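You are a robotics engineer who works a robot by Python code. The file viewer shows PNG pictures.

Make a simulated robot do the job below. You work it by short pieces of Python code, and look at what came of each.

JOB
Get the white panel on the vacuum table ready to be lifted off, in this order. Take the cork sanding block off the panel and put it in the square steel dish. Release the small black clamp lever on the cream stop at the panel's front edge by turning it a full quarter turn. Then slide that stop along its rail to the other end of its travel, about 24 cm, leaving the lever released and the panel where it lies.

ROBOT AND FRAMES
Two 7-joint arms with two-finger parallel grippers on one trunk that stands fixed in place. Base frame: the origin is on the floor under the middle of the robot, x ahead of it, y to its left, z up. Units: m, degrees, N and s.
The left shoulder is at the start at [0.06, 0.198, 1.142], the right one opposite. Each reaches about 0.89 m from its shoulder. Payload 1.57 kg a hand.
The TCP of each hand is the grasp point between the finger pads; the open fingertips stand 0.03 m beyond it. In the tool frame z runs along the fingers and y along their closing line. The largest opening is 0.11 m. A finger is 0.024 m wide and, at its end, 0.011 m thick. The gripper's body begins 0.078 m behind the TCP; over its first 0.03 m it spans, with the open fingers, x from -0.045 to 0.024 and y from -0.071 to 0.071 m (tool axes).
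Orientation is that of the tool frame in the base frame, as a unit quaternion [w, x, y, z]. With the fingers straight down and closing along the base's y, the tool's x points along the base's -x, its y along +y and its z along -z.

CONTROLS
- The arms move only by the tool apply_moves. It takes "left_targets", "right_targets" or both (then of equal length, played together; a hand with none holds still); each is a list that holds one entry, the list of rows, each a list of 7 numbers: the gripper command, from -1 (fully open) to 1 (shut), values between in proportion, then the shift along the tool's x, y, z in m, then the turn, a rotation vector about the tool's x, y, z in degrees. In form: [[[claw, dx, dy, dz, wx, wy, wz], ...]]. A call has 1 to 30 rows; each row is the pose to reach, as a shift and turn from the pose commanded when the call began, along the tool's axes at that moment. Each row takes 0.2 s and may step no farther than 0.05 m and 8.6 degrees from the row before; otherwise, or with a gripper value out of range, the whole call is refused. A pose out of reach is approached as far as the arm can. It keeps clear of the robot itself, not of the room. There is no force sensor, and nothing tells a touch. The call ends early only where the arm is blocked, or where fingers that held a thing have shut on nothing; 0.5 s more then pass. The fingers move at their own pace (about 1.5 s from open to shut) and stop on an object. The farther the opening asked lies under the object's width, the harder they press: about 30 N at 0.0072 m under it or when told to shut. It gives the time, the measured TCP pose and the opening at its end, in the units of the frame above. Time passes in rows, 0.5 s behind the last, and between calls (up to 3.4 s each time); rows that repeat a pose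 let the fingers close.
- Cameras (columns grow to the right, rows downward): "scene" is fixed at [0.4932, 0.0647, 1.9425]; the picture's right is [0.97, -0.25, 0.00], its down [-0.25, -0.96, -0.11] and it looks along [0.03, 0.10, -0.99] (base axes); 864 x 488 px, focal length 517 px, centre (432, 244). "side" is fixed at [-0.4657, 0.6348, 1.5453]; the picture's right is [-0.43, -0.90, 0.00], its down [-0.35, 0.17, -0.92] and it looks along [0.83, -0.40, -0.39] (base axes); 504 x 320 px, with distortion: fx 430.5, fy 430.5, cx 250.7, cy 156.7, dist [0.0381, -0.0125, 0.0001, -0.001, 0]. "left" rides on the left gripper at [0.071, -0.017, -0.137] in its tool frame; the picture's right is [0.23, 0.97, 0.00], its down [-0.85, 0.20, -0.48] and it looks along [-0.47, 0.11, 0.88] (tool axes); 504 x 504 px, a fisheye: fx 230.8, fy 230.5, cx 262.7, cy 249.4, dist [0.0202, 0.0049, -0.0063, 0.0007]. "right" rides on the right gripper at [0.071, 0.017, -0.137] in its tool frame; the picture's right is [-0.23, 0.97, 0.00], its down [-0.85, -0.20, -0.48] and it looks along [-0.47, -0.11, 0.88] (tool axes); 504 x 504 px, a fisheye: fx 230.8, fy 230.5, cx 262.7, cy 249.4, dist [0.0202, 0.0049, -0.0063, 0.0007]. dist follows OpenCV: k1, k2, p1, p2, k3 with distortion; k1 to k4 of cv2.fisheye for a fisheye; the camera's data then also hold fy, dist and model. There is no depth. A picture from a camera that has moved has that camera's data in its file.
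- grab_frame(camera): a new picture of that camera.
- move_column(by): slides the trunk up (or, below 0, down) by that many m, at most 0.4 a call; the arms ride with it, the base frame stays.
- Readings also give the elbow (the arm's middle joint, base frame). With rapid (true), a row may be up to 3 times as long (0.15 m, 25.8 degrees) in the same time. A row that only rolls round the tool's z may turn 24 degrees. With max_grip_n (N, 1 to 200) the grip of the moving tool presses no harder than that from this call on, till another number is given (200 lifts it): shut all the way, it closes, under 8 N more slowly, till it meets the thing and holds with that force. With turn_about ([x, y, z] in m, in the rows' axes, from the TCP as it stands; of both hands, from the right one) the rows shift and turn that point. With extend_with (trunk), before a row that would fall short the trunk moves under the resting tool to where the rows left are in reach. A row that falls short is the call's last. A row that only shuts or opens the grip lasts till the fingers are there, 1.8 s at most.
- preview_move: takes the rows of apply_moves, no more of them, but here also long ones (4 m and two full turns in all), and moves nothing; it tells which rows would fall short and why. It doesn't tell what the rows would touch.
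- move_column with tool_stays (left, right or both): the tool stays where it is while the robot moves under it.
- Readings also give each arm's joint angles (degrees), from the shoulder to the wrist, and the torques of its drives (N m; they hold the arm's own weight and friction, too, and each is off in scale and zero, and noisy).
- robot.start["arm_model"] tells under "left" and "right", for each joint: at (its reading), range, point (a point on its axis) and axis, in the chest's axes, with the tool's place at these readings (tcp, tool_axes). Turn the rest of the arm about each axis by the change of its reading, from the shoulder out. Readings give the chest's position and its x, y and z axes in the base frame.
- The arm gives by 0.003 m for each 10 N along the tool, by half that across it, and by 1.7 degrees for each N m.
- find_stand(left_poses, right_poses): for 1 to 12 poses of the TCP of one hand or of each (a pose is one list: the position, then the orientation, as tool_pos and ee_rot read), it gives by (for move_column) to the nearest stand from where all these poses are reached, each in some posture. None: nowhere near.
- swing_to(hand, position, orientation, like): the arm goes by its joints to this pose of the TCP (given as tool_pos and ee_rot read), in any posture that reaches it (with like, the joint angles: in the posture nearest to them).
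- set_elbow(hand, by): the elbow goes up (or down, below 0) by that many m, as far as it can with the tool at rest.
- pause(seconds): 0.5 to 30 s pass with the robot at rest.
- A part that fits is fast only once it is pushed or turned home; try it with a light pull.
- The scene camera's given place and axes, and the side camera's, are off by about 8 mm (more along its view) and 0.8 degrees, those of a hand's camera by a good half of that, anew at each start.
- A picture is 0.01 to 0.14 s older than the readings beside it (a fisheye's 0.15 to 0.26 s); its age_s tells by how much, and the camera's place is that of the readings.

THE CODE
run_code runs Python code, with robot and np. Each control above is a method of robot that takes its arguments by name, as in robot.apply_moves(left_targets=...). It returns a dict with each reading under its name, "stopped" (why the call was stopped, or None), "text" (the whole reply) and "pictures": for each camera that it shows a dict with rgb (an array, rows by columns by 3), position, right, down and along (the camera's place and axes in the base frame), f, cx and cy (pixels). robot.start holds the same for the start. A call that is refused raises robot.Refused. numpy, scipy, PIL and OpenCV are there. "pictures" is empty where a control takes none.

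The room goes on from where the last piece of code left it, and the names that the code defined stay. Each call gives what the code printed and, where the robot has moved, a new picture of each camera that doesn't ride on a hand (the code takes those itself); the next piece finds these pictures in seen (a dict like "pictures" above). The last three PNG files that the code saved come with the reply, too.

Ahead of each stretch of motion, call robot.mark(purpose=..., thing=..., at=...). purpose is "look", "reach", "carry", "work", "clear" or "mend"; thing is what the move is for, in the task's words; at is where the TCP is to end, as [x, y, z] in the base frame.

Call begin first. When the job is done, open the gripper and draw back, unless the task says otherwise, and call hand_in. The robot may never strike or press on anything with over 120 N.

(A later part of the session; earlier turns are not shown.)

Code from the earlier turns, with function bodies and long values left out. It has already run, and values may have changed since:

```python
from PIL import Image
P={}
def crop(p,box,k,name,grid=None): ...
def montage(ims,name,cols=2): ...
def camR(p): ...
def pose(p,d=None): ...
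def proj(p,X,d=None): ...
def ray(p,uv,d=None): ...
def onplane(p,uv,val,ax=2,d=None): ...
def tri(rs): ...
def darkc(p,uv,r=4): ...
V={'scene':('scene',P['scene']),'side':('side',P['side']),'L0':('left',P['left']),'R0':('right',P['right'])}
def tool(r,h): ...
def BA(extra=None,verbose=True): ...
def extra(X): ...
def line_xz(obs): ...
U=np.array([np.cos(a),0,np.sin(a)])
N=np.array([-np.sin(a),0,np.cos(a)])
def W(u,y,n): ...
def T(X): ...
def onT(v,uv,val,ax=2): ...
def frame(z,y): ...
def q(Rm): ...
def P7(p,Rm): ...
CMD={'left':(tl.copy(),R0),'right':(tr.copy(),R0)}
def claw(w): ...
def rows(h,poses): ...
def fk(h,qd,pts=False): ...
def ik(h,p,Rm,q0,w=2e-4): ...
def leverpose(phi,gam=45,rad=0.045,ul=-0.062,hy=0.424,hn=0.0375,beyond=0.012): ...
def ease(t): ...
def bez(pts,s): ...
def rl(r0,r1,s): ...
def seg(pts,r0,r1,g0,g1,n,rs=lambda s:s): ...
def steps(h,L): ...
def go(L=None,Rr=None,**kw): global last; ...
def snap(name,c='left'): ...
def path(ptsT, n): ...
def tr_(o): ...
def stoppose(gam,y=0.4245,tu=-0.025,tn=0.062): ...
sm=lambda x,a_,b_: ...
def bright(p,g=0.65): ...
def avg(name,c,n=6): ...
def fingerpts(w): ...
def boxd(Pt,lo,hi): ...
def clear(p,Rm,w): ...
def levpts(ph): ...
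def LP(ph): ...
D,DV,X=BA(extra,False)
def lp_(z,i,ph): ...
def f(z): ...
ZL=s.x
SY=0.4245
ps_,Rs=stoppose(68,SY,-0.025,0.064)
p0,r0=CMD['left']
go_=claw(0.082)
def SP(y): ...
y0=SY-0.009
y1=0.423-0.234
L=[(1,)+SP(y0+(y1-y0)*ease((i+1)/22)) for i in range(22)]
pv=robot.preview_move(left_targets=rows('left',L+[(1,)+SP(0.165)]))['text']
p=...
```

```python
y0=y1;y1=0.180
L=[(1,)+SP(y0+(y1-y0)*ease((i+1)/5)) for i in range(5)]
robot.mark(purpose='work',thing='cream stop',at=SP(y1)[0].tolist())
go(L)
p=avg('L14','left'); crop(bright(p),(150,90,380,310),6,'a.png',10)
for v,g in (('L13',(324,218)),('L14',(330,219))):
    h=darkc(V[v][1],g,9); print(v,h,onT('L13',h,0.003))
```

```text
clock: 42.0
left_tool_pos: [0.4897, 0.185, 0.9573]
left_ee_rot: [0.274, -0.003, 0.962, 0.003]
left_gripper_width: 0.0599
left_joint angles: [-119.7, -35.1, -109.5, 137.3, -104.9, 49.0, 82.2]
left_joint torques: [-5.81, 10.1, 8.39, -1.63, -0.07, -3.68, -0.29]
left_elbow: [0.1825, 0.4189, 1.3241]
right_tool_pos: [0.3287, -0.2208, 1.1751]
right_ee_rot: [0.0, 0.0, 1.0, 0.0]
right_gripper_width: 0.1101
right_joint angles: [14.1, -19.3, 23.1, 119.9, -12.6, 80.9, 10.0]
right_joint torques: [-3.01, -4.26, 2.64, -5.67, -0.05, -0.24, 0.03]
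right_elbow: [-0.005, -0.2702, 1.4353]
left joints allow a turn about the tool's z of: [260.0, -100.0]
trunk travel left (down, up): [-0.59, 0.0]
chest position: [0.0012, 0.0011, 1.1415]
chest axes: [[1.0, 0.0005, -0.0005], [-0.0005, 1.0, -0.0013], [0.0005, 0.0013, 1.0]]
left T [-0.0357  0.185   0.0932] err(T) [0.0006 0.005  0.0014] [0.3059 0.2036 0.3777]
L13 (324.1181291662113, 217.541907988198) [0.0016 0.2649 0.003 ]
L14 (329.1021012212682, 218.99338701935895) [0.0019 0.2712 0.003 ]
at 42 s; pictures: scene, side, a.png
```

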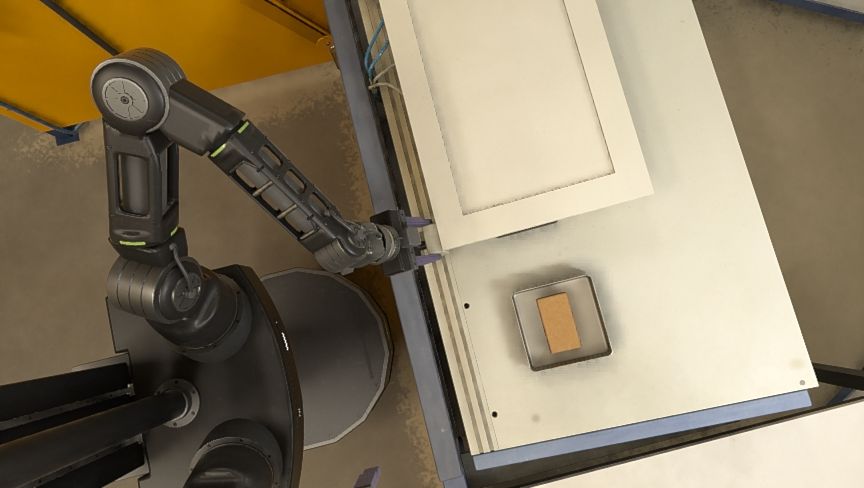

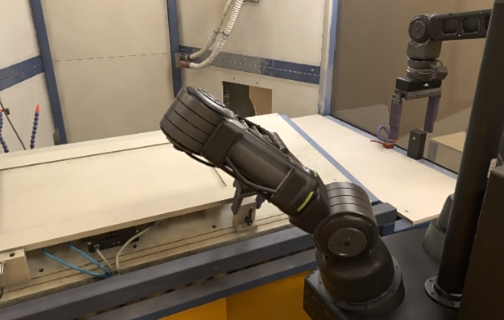

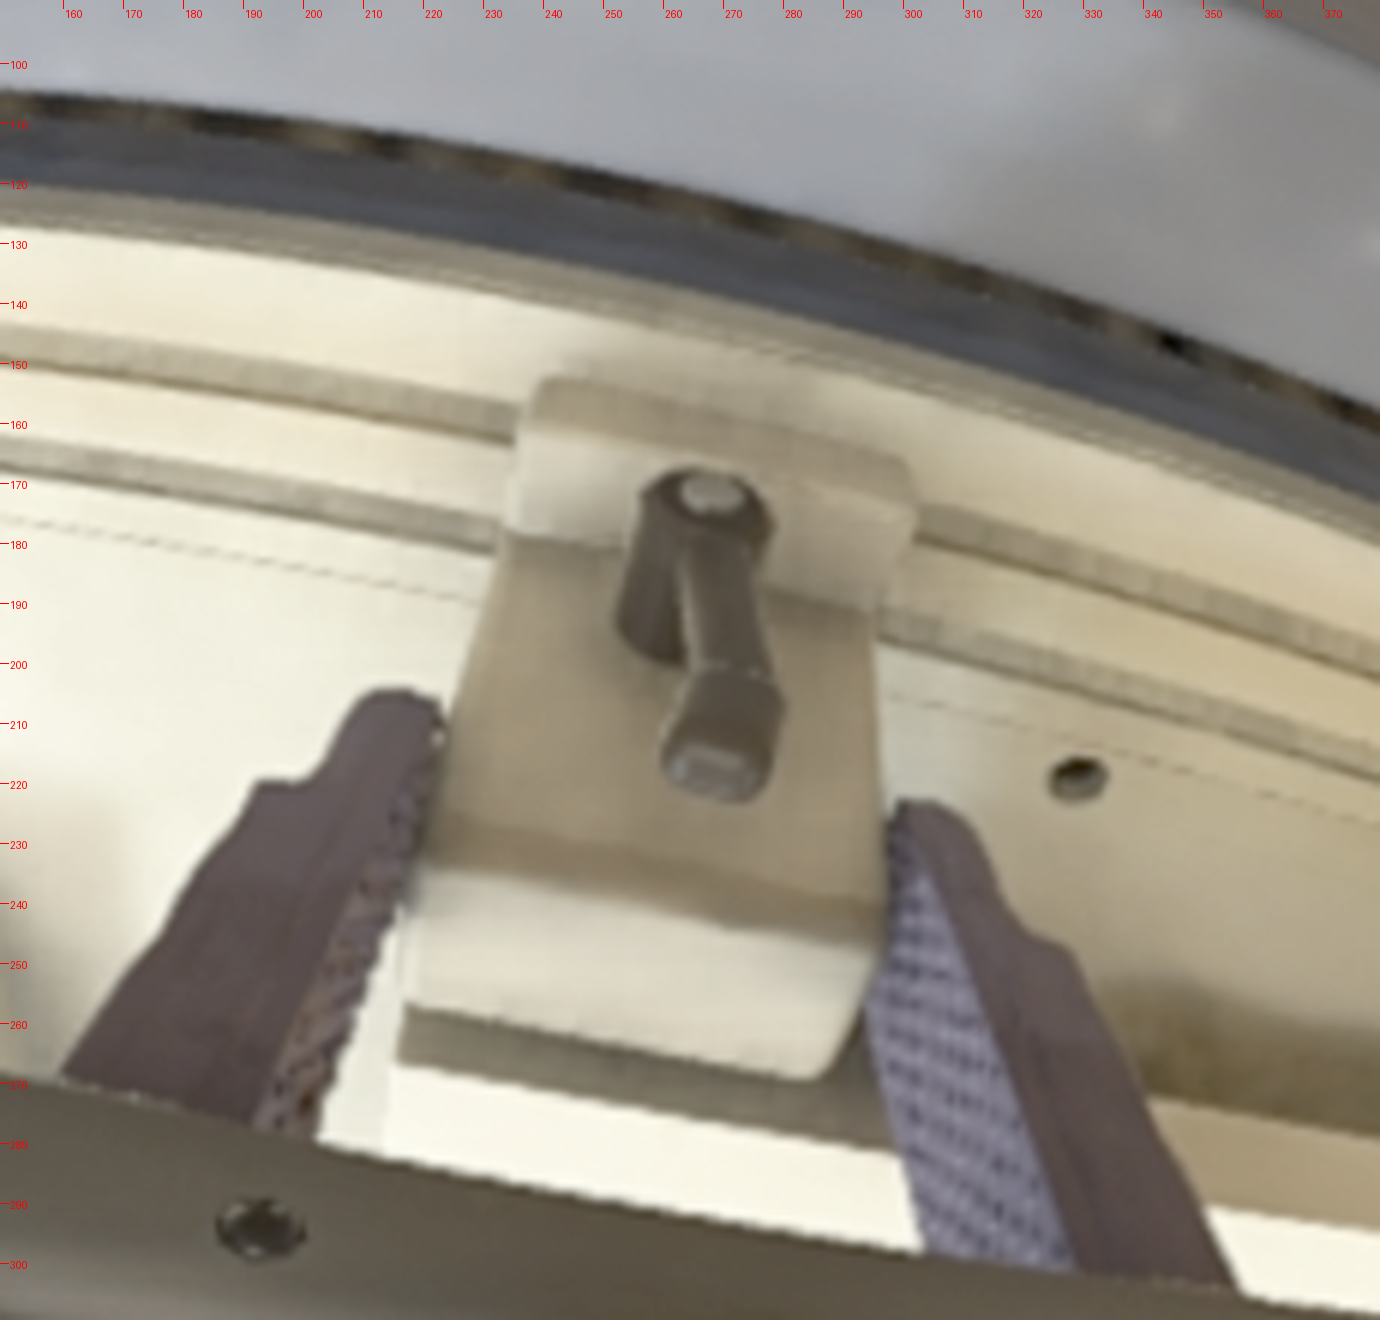

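```python
p0,r0=CMD['left']; pe=p0+N*0.13-U*0.01; go_=claw(0.085)
Re=stoppose(80)[1]
L=[(go_,p0,r0)]+seg([p0,p0+N*0.07-U*0.008,pe],r0,Re,go_,-1,9,rs=lambda s:s*s)
pv=robot.preview_move(left_targets=rows('left',L))['text'];print(pv,steps('left',L))
if 'every row' in pv:
    robot.mark(purpose='clear',thing='cream stop',at=pe.tolist())
    go(L)
    p=avg('L15','left'); crop(bright(p),(130,90,400,320),5,'a.png',10)
    s1=avg('S15','scene'); s2=avg('D15','side')
    d=np.abs(s1['rgb'].astype(int)-P['scene']['rgb']).clip(0,85).astype(np.uint8)*3
    Image.fromarray(d).save('b.png')
    crop(bright(avg('R15','right')),(340,160,504,290),8,'c.png',10)
```

```text
every row is in reach (np.float64(0.022640952350106144), np.float64(2.617649865177277))
clock: 45.5
left_tool_pos: [0.4581, 0.1799, 1.0826]
left_ee_rot: [0.173, 0.002, 0.985, -0.001]
left_gripper_width: 0.1097
left_joint angles: [-105.2, -27.8, -79.0, 126.1, -62.0, 64.7, 52.7]
left_joint torques: [-2.42, 10.63, 5.33, -6.93, -0.52, -0.38, 0.1]
left_elbow: [0.1321, 0.4069, 1.3619]
right_tool_pos: [0.3277, -0.2216, 1.1751]
right_ee_rot: [0.0, 0.0, 1.0, 0.0]
right_gripper_width: 0.1101
right_joint angles: [14.1, -19.3, 23.1, 119.8, -12.6, 81.0, 10.0]
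right_joint torques: [-3.01, -4.23, 2.46, -5.41, -0.02, -0.15, 0.02]
right_elbow: [-0.005, -0.2702, 1.4353]
left joints allow a turn about the tool's z of: [230.0, -130.0]
trunk travel left (down, up): [-0.59, 0.0]
chest position: [0.0015, 0.0005, 1.1418]
chest axes: [[1.0, 0.0, -0.0008], [0.0, 1.0, -0.0002], [0.0008, 0.0002, 1.0]]
left T [-0.045   0.1799  0.2221] err(T) [ 0.0012 -0.0001  0.0003] [-0.1146  0.077  -0.2292]
at 46 s; pictures: scene, side, a.png, b.png, c.png
```

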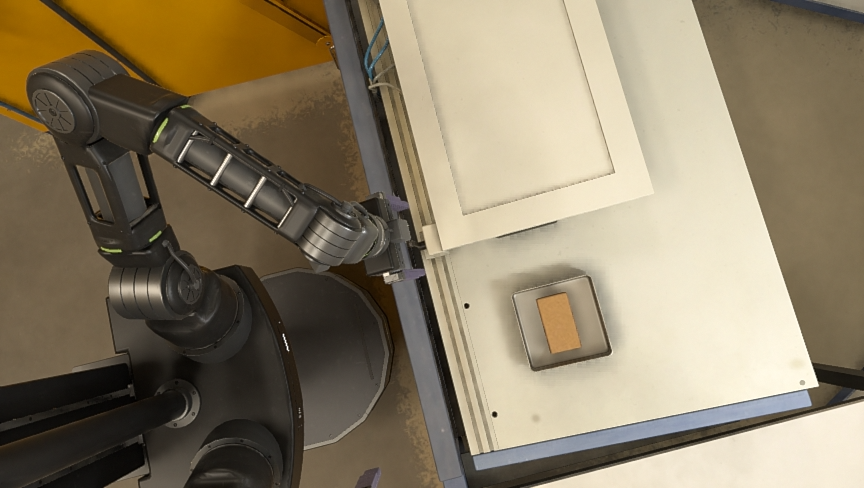

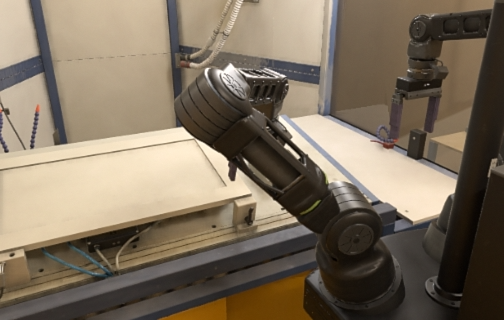

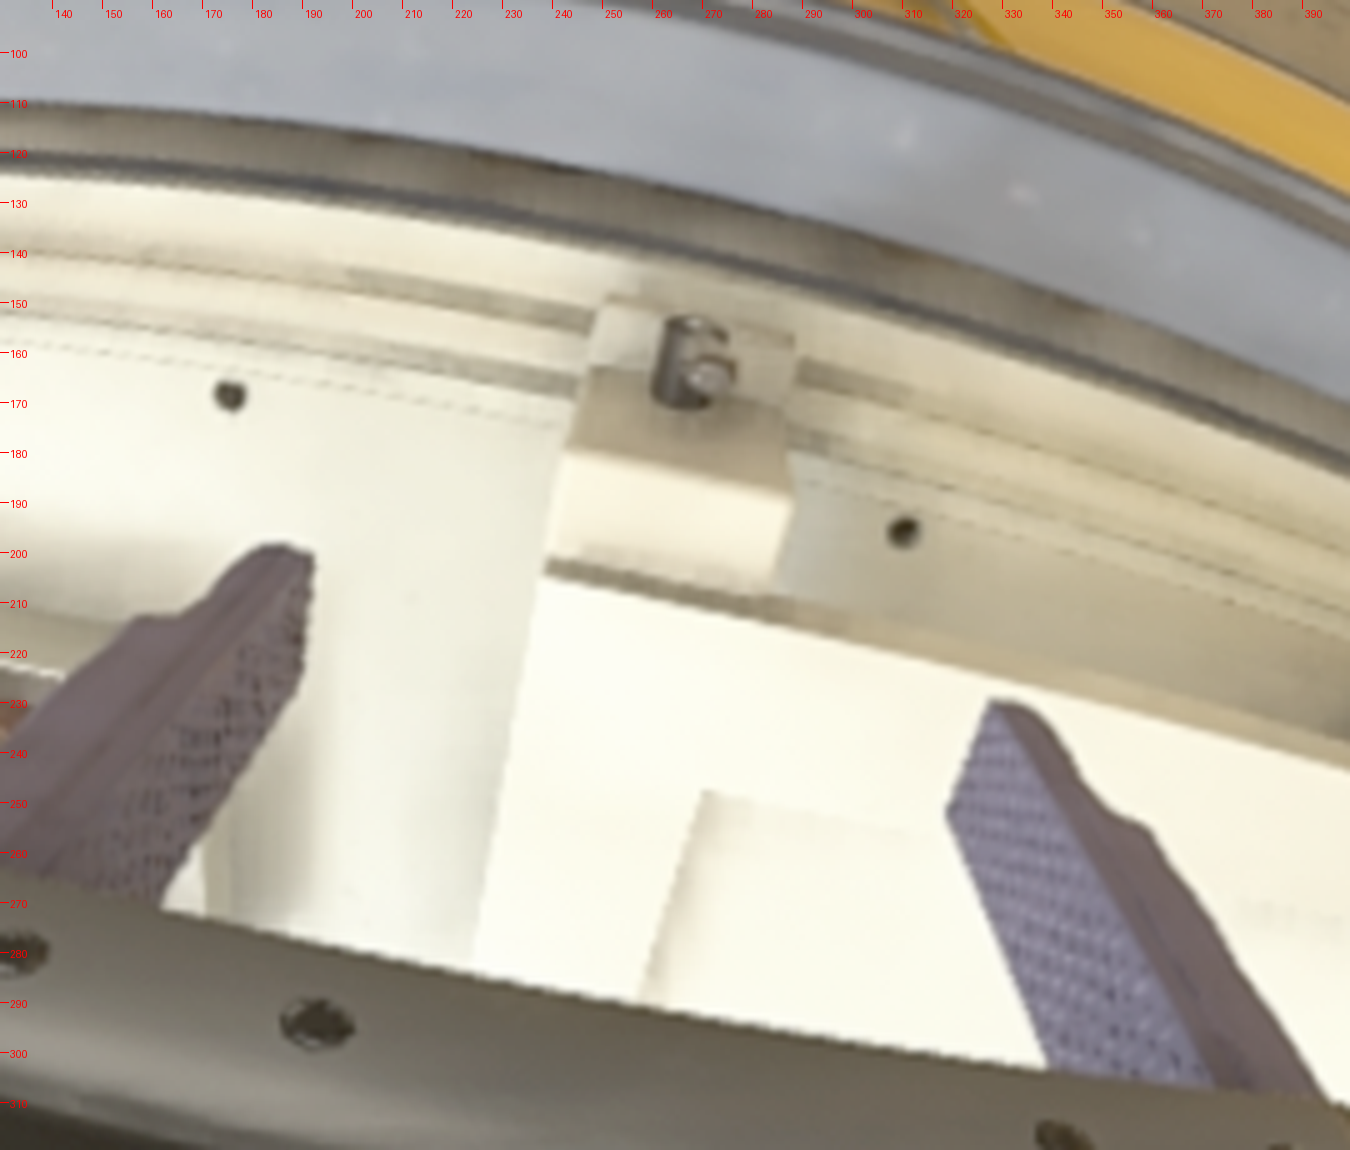

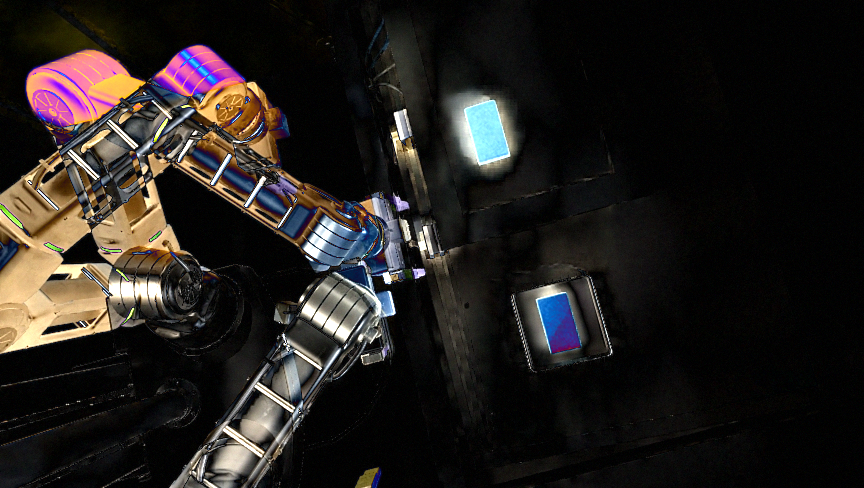

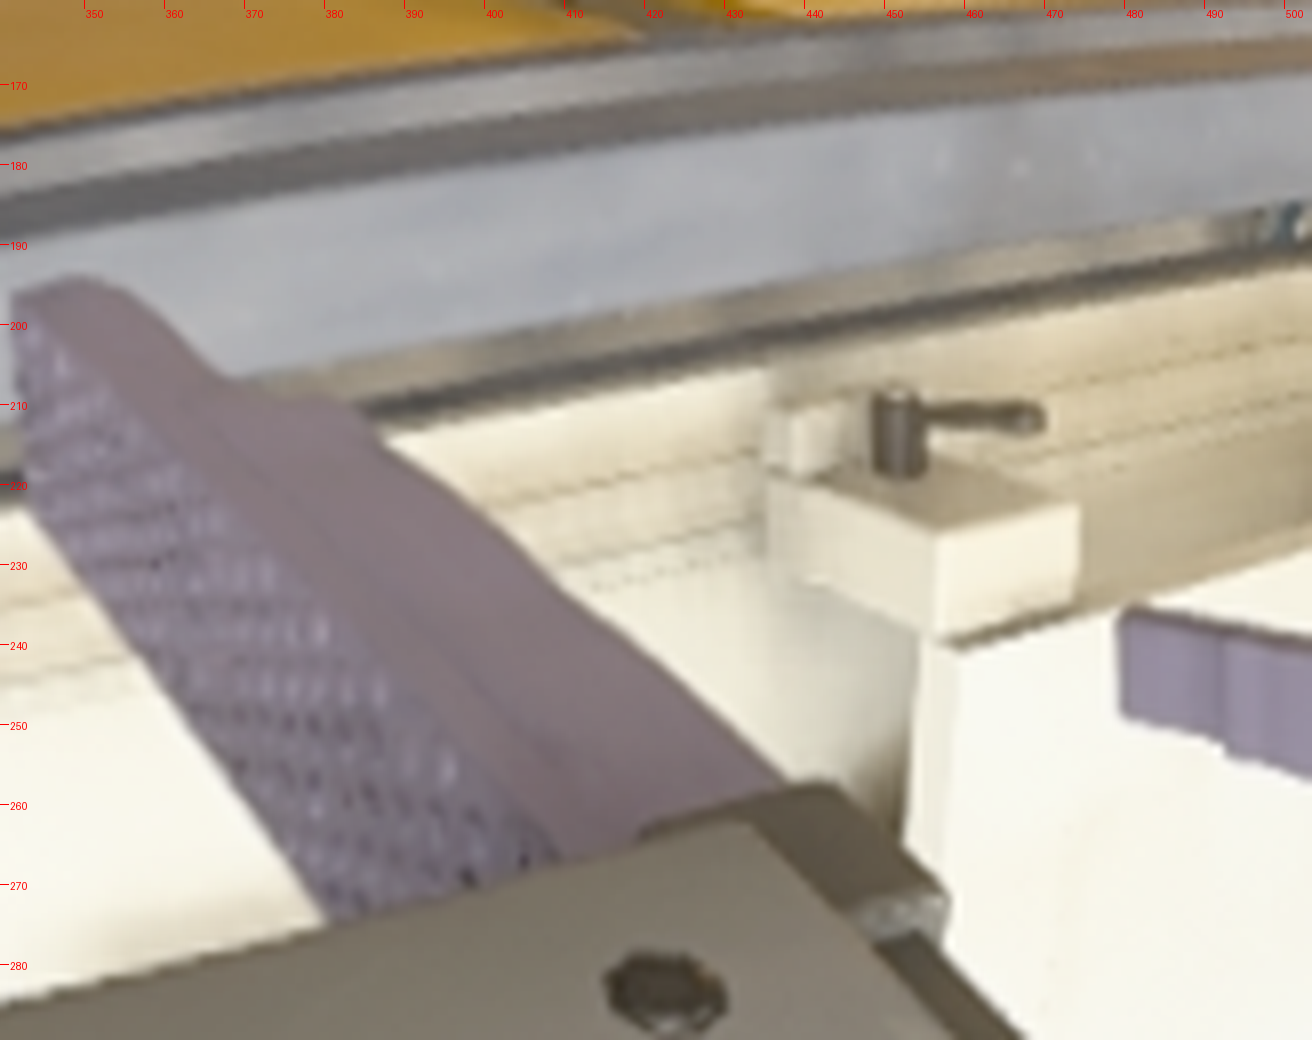

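```python
a_=tr_({'L15':(242.3,179),'R15':(456.5,226)});b_=tr_({'L15':(288.5,189),'R15':(474.3,222.3)});t_=tr_({'L15':(271.5,164.8),'R15':(469,211.5)})
print(a_,b_,t_)
yc=(a_[0][1]+b_[0][1])/2; y00=(X['sFL'][1]+X['sFR'][1])/2; print('travel',y00-yc)
hub=T(X['screw'])+[0,yc-y00,0]; print('turn',np.degrees(np.arctan2(t_[0][2]-hub[2],-(t_[0][1]-hub[1])))-ZL[2])
```

```text
(array([-0.0359,  0.1545,  0.0878]), {'L15': [0.2, -0.8], 'R15': [0.1, 0.5]}) (array([-0.0366,  0.2108,  0.0911]), {'L15': [0.1, -0.3], 'R15': [0.0, 0.2]}) (array([-0.0649,  0.1835,  0.0984]), {'L15': [0.4, -1.5], 'R15': [0.1, 0.8]})
travel 0.24026459565718575
turn 90.29501045593341
at 46 s; pictures: none, as the robot has not moved
```

Request:
hand_in()

```text
Handed in.
```

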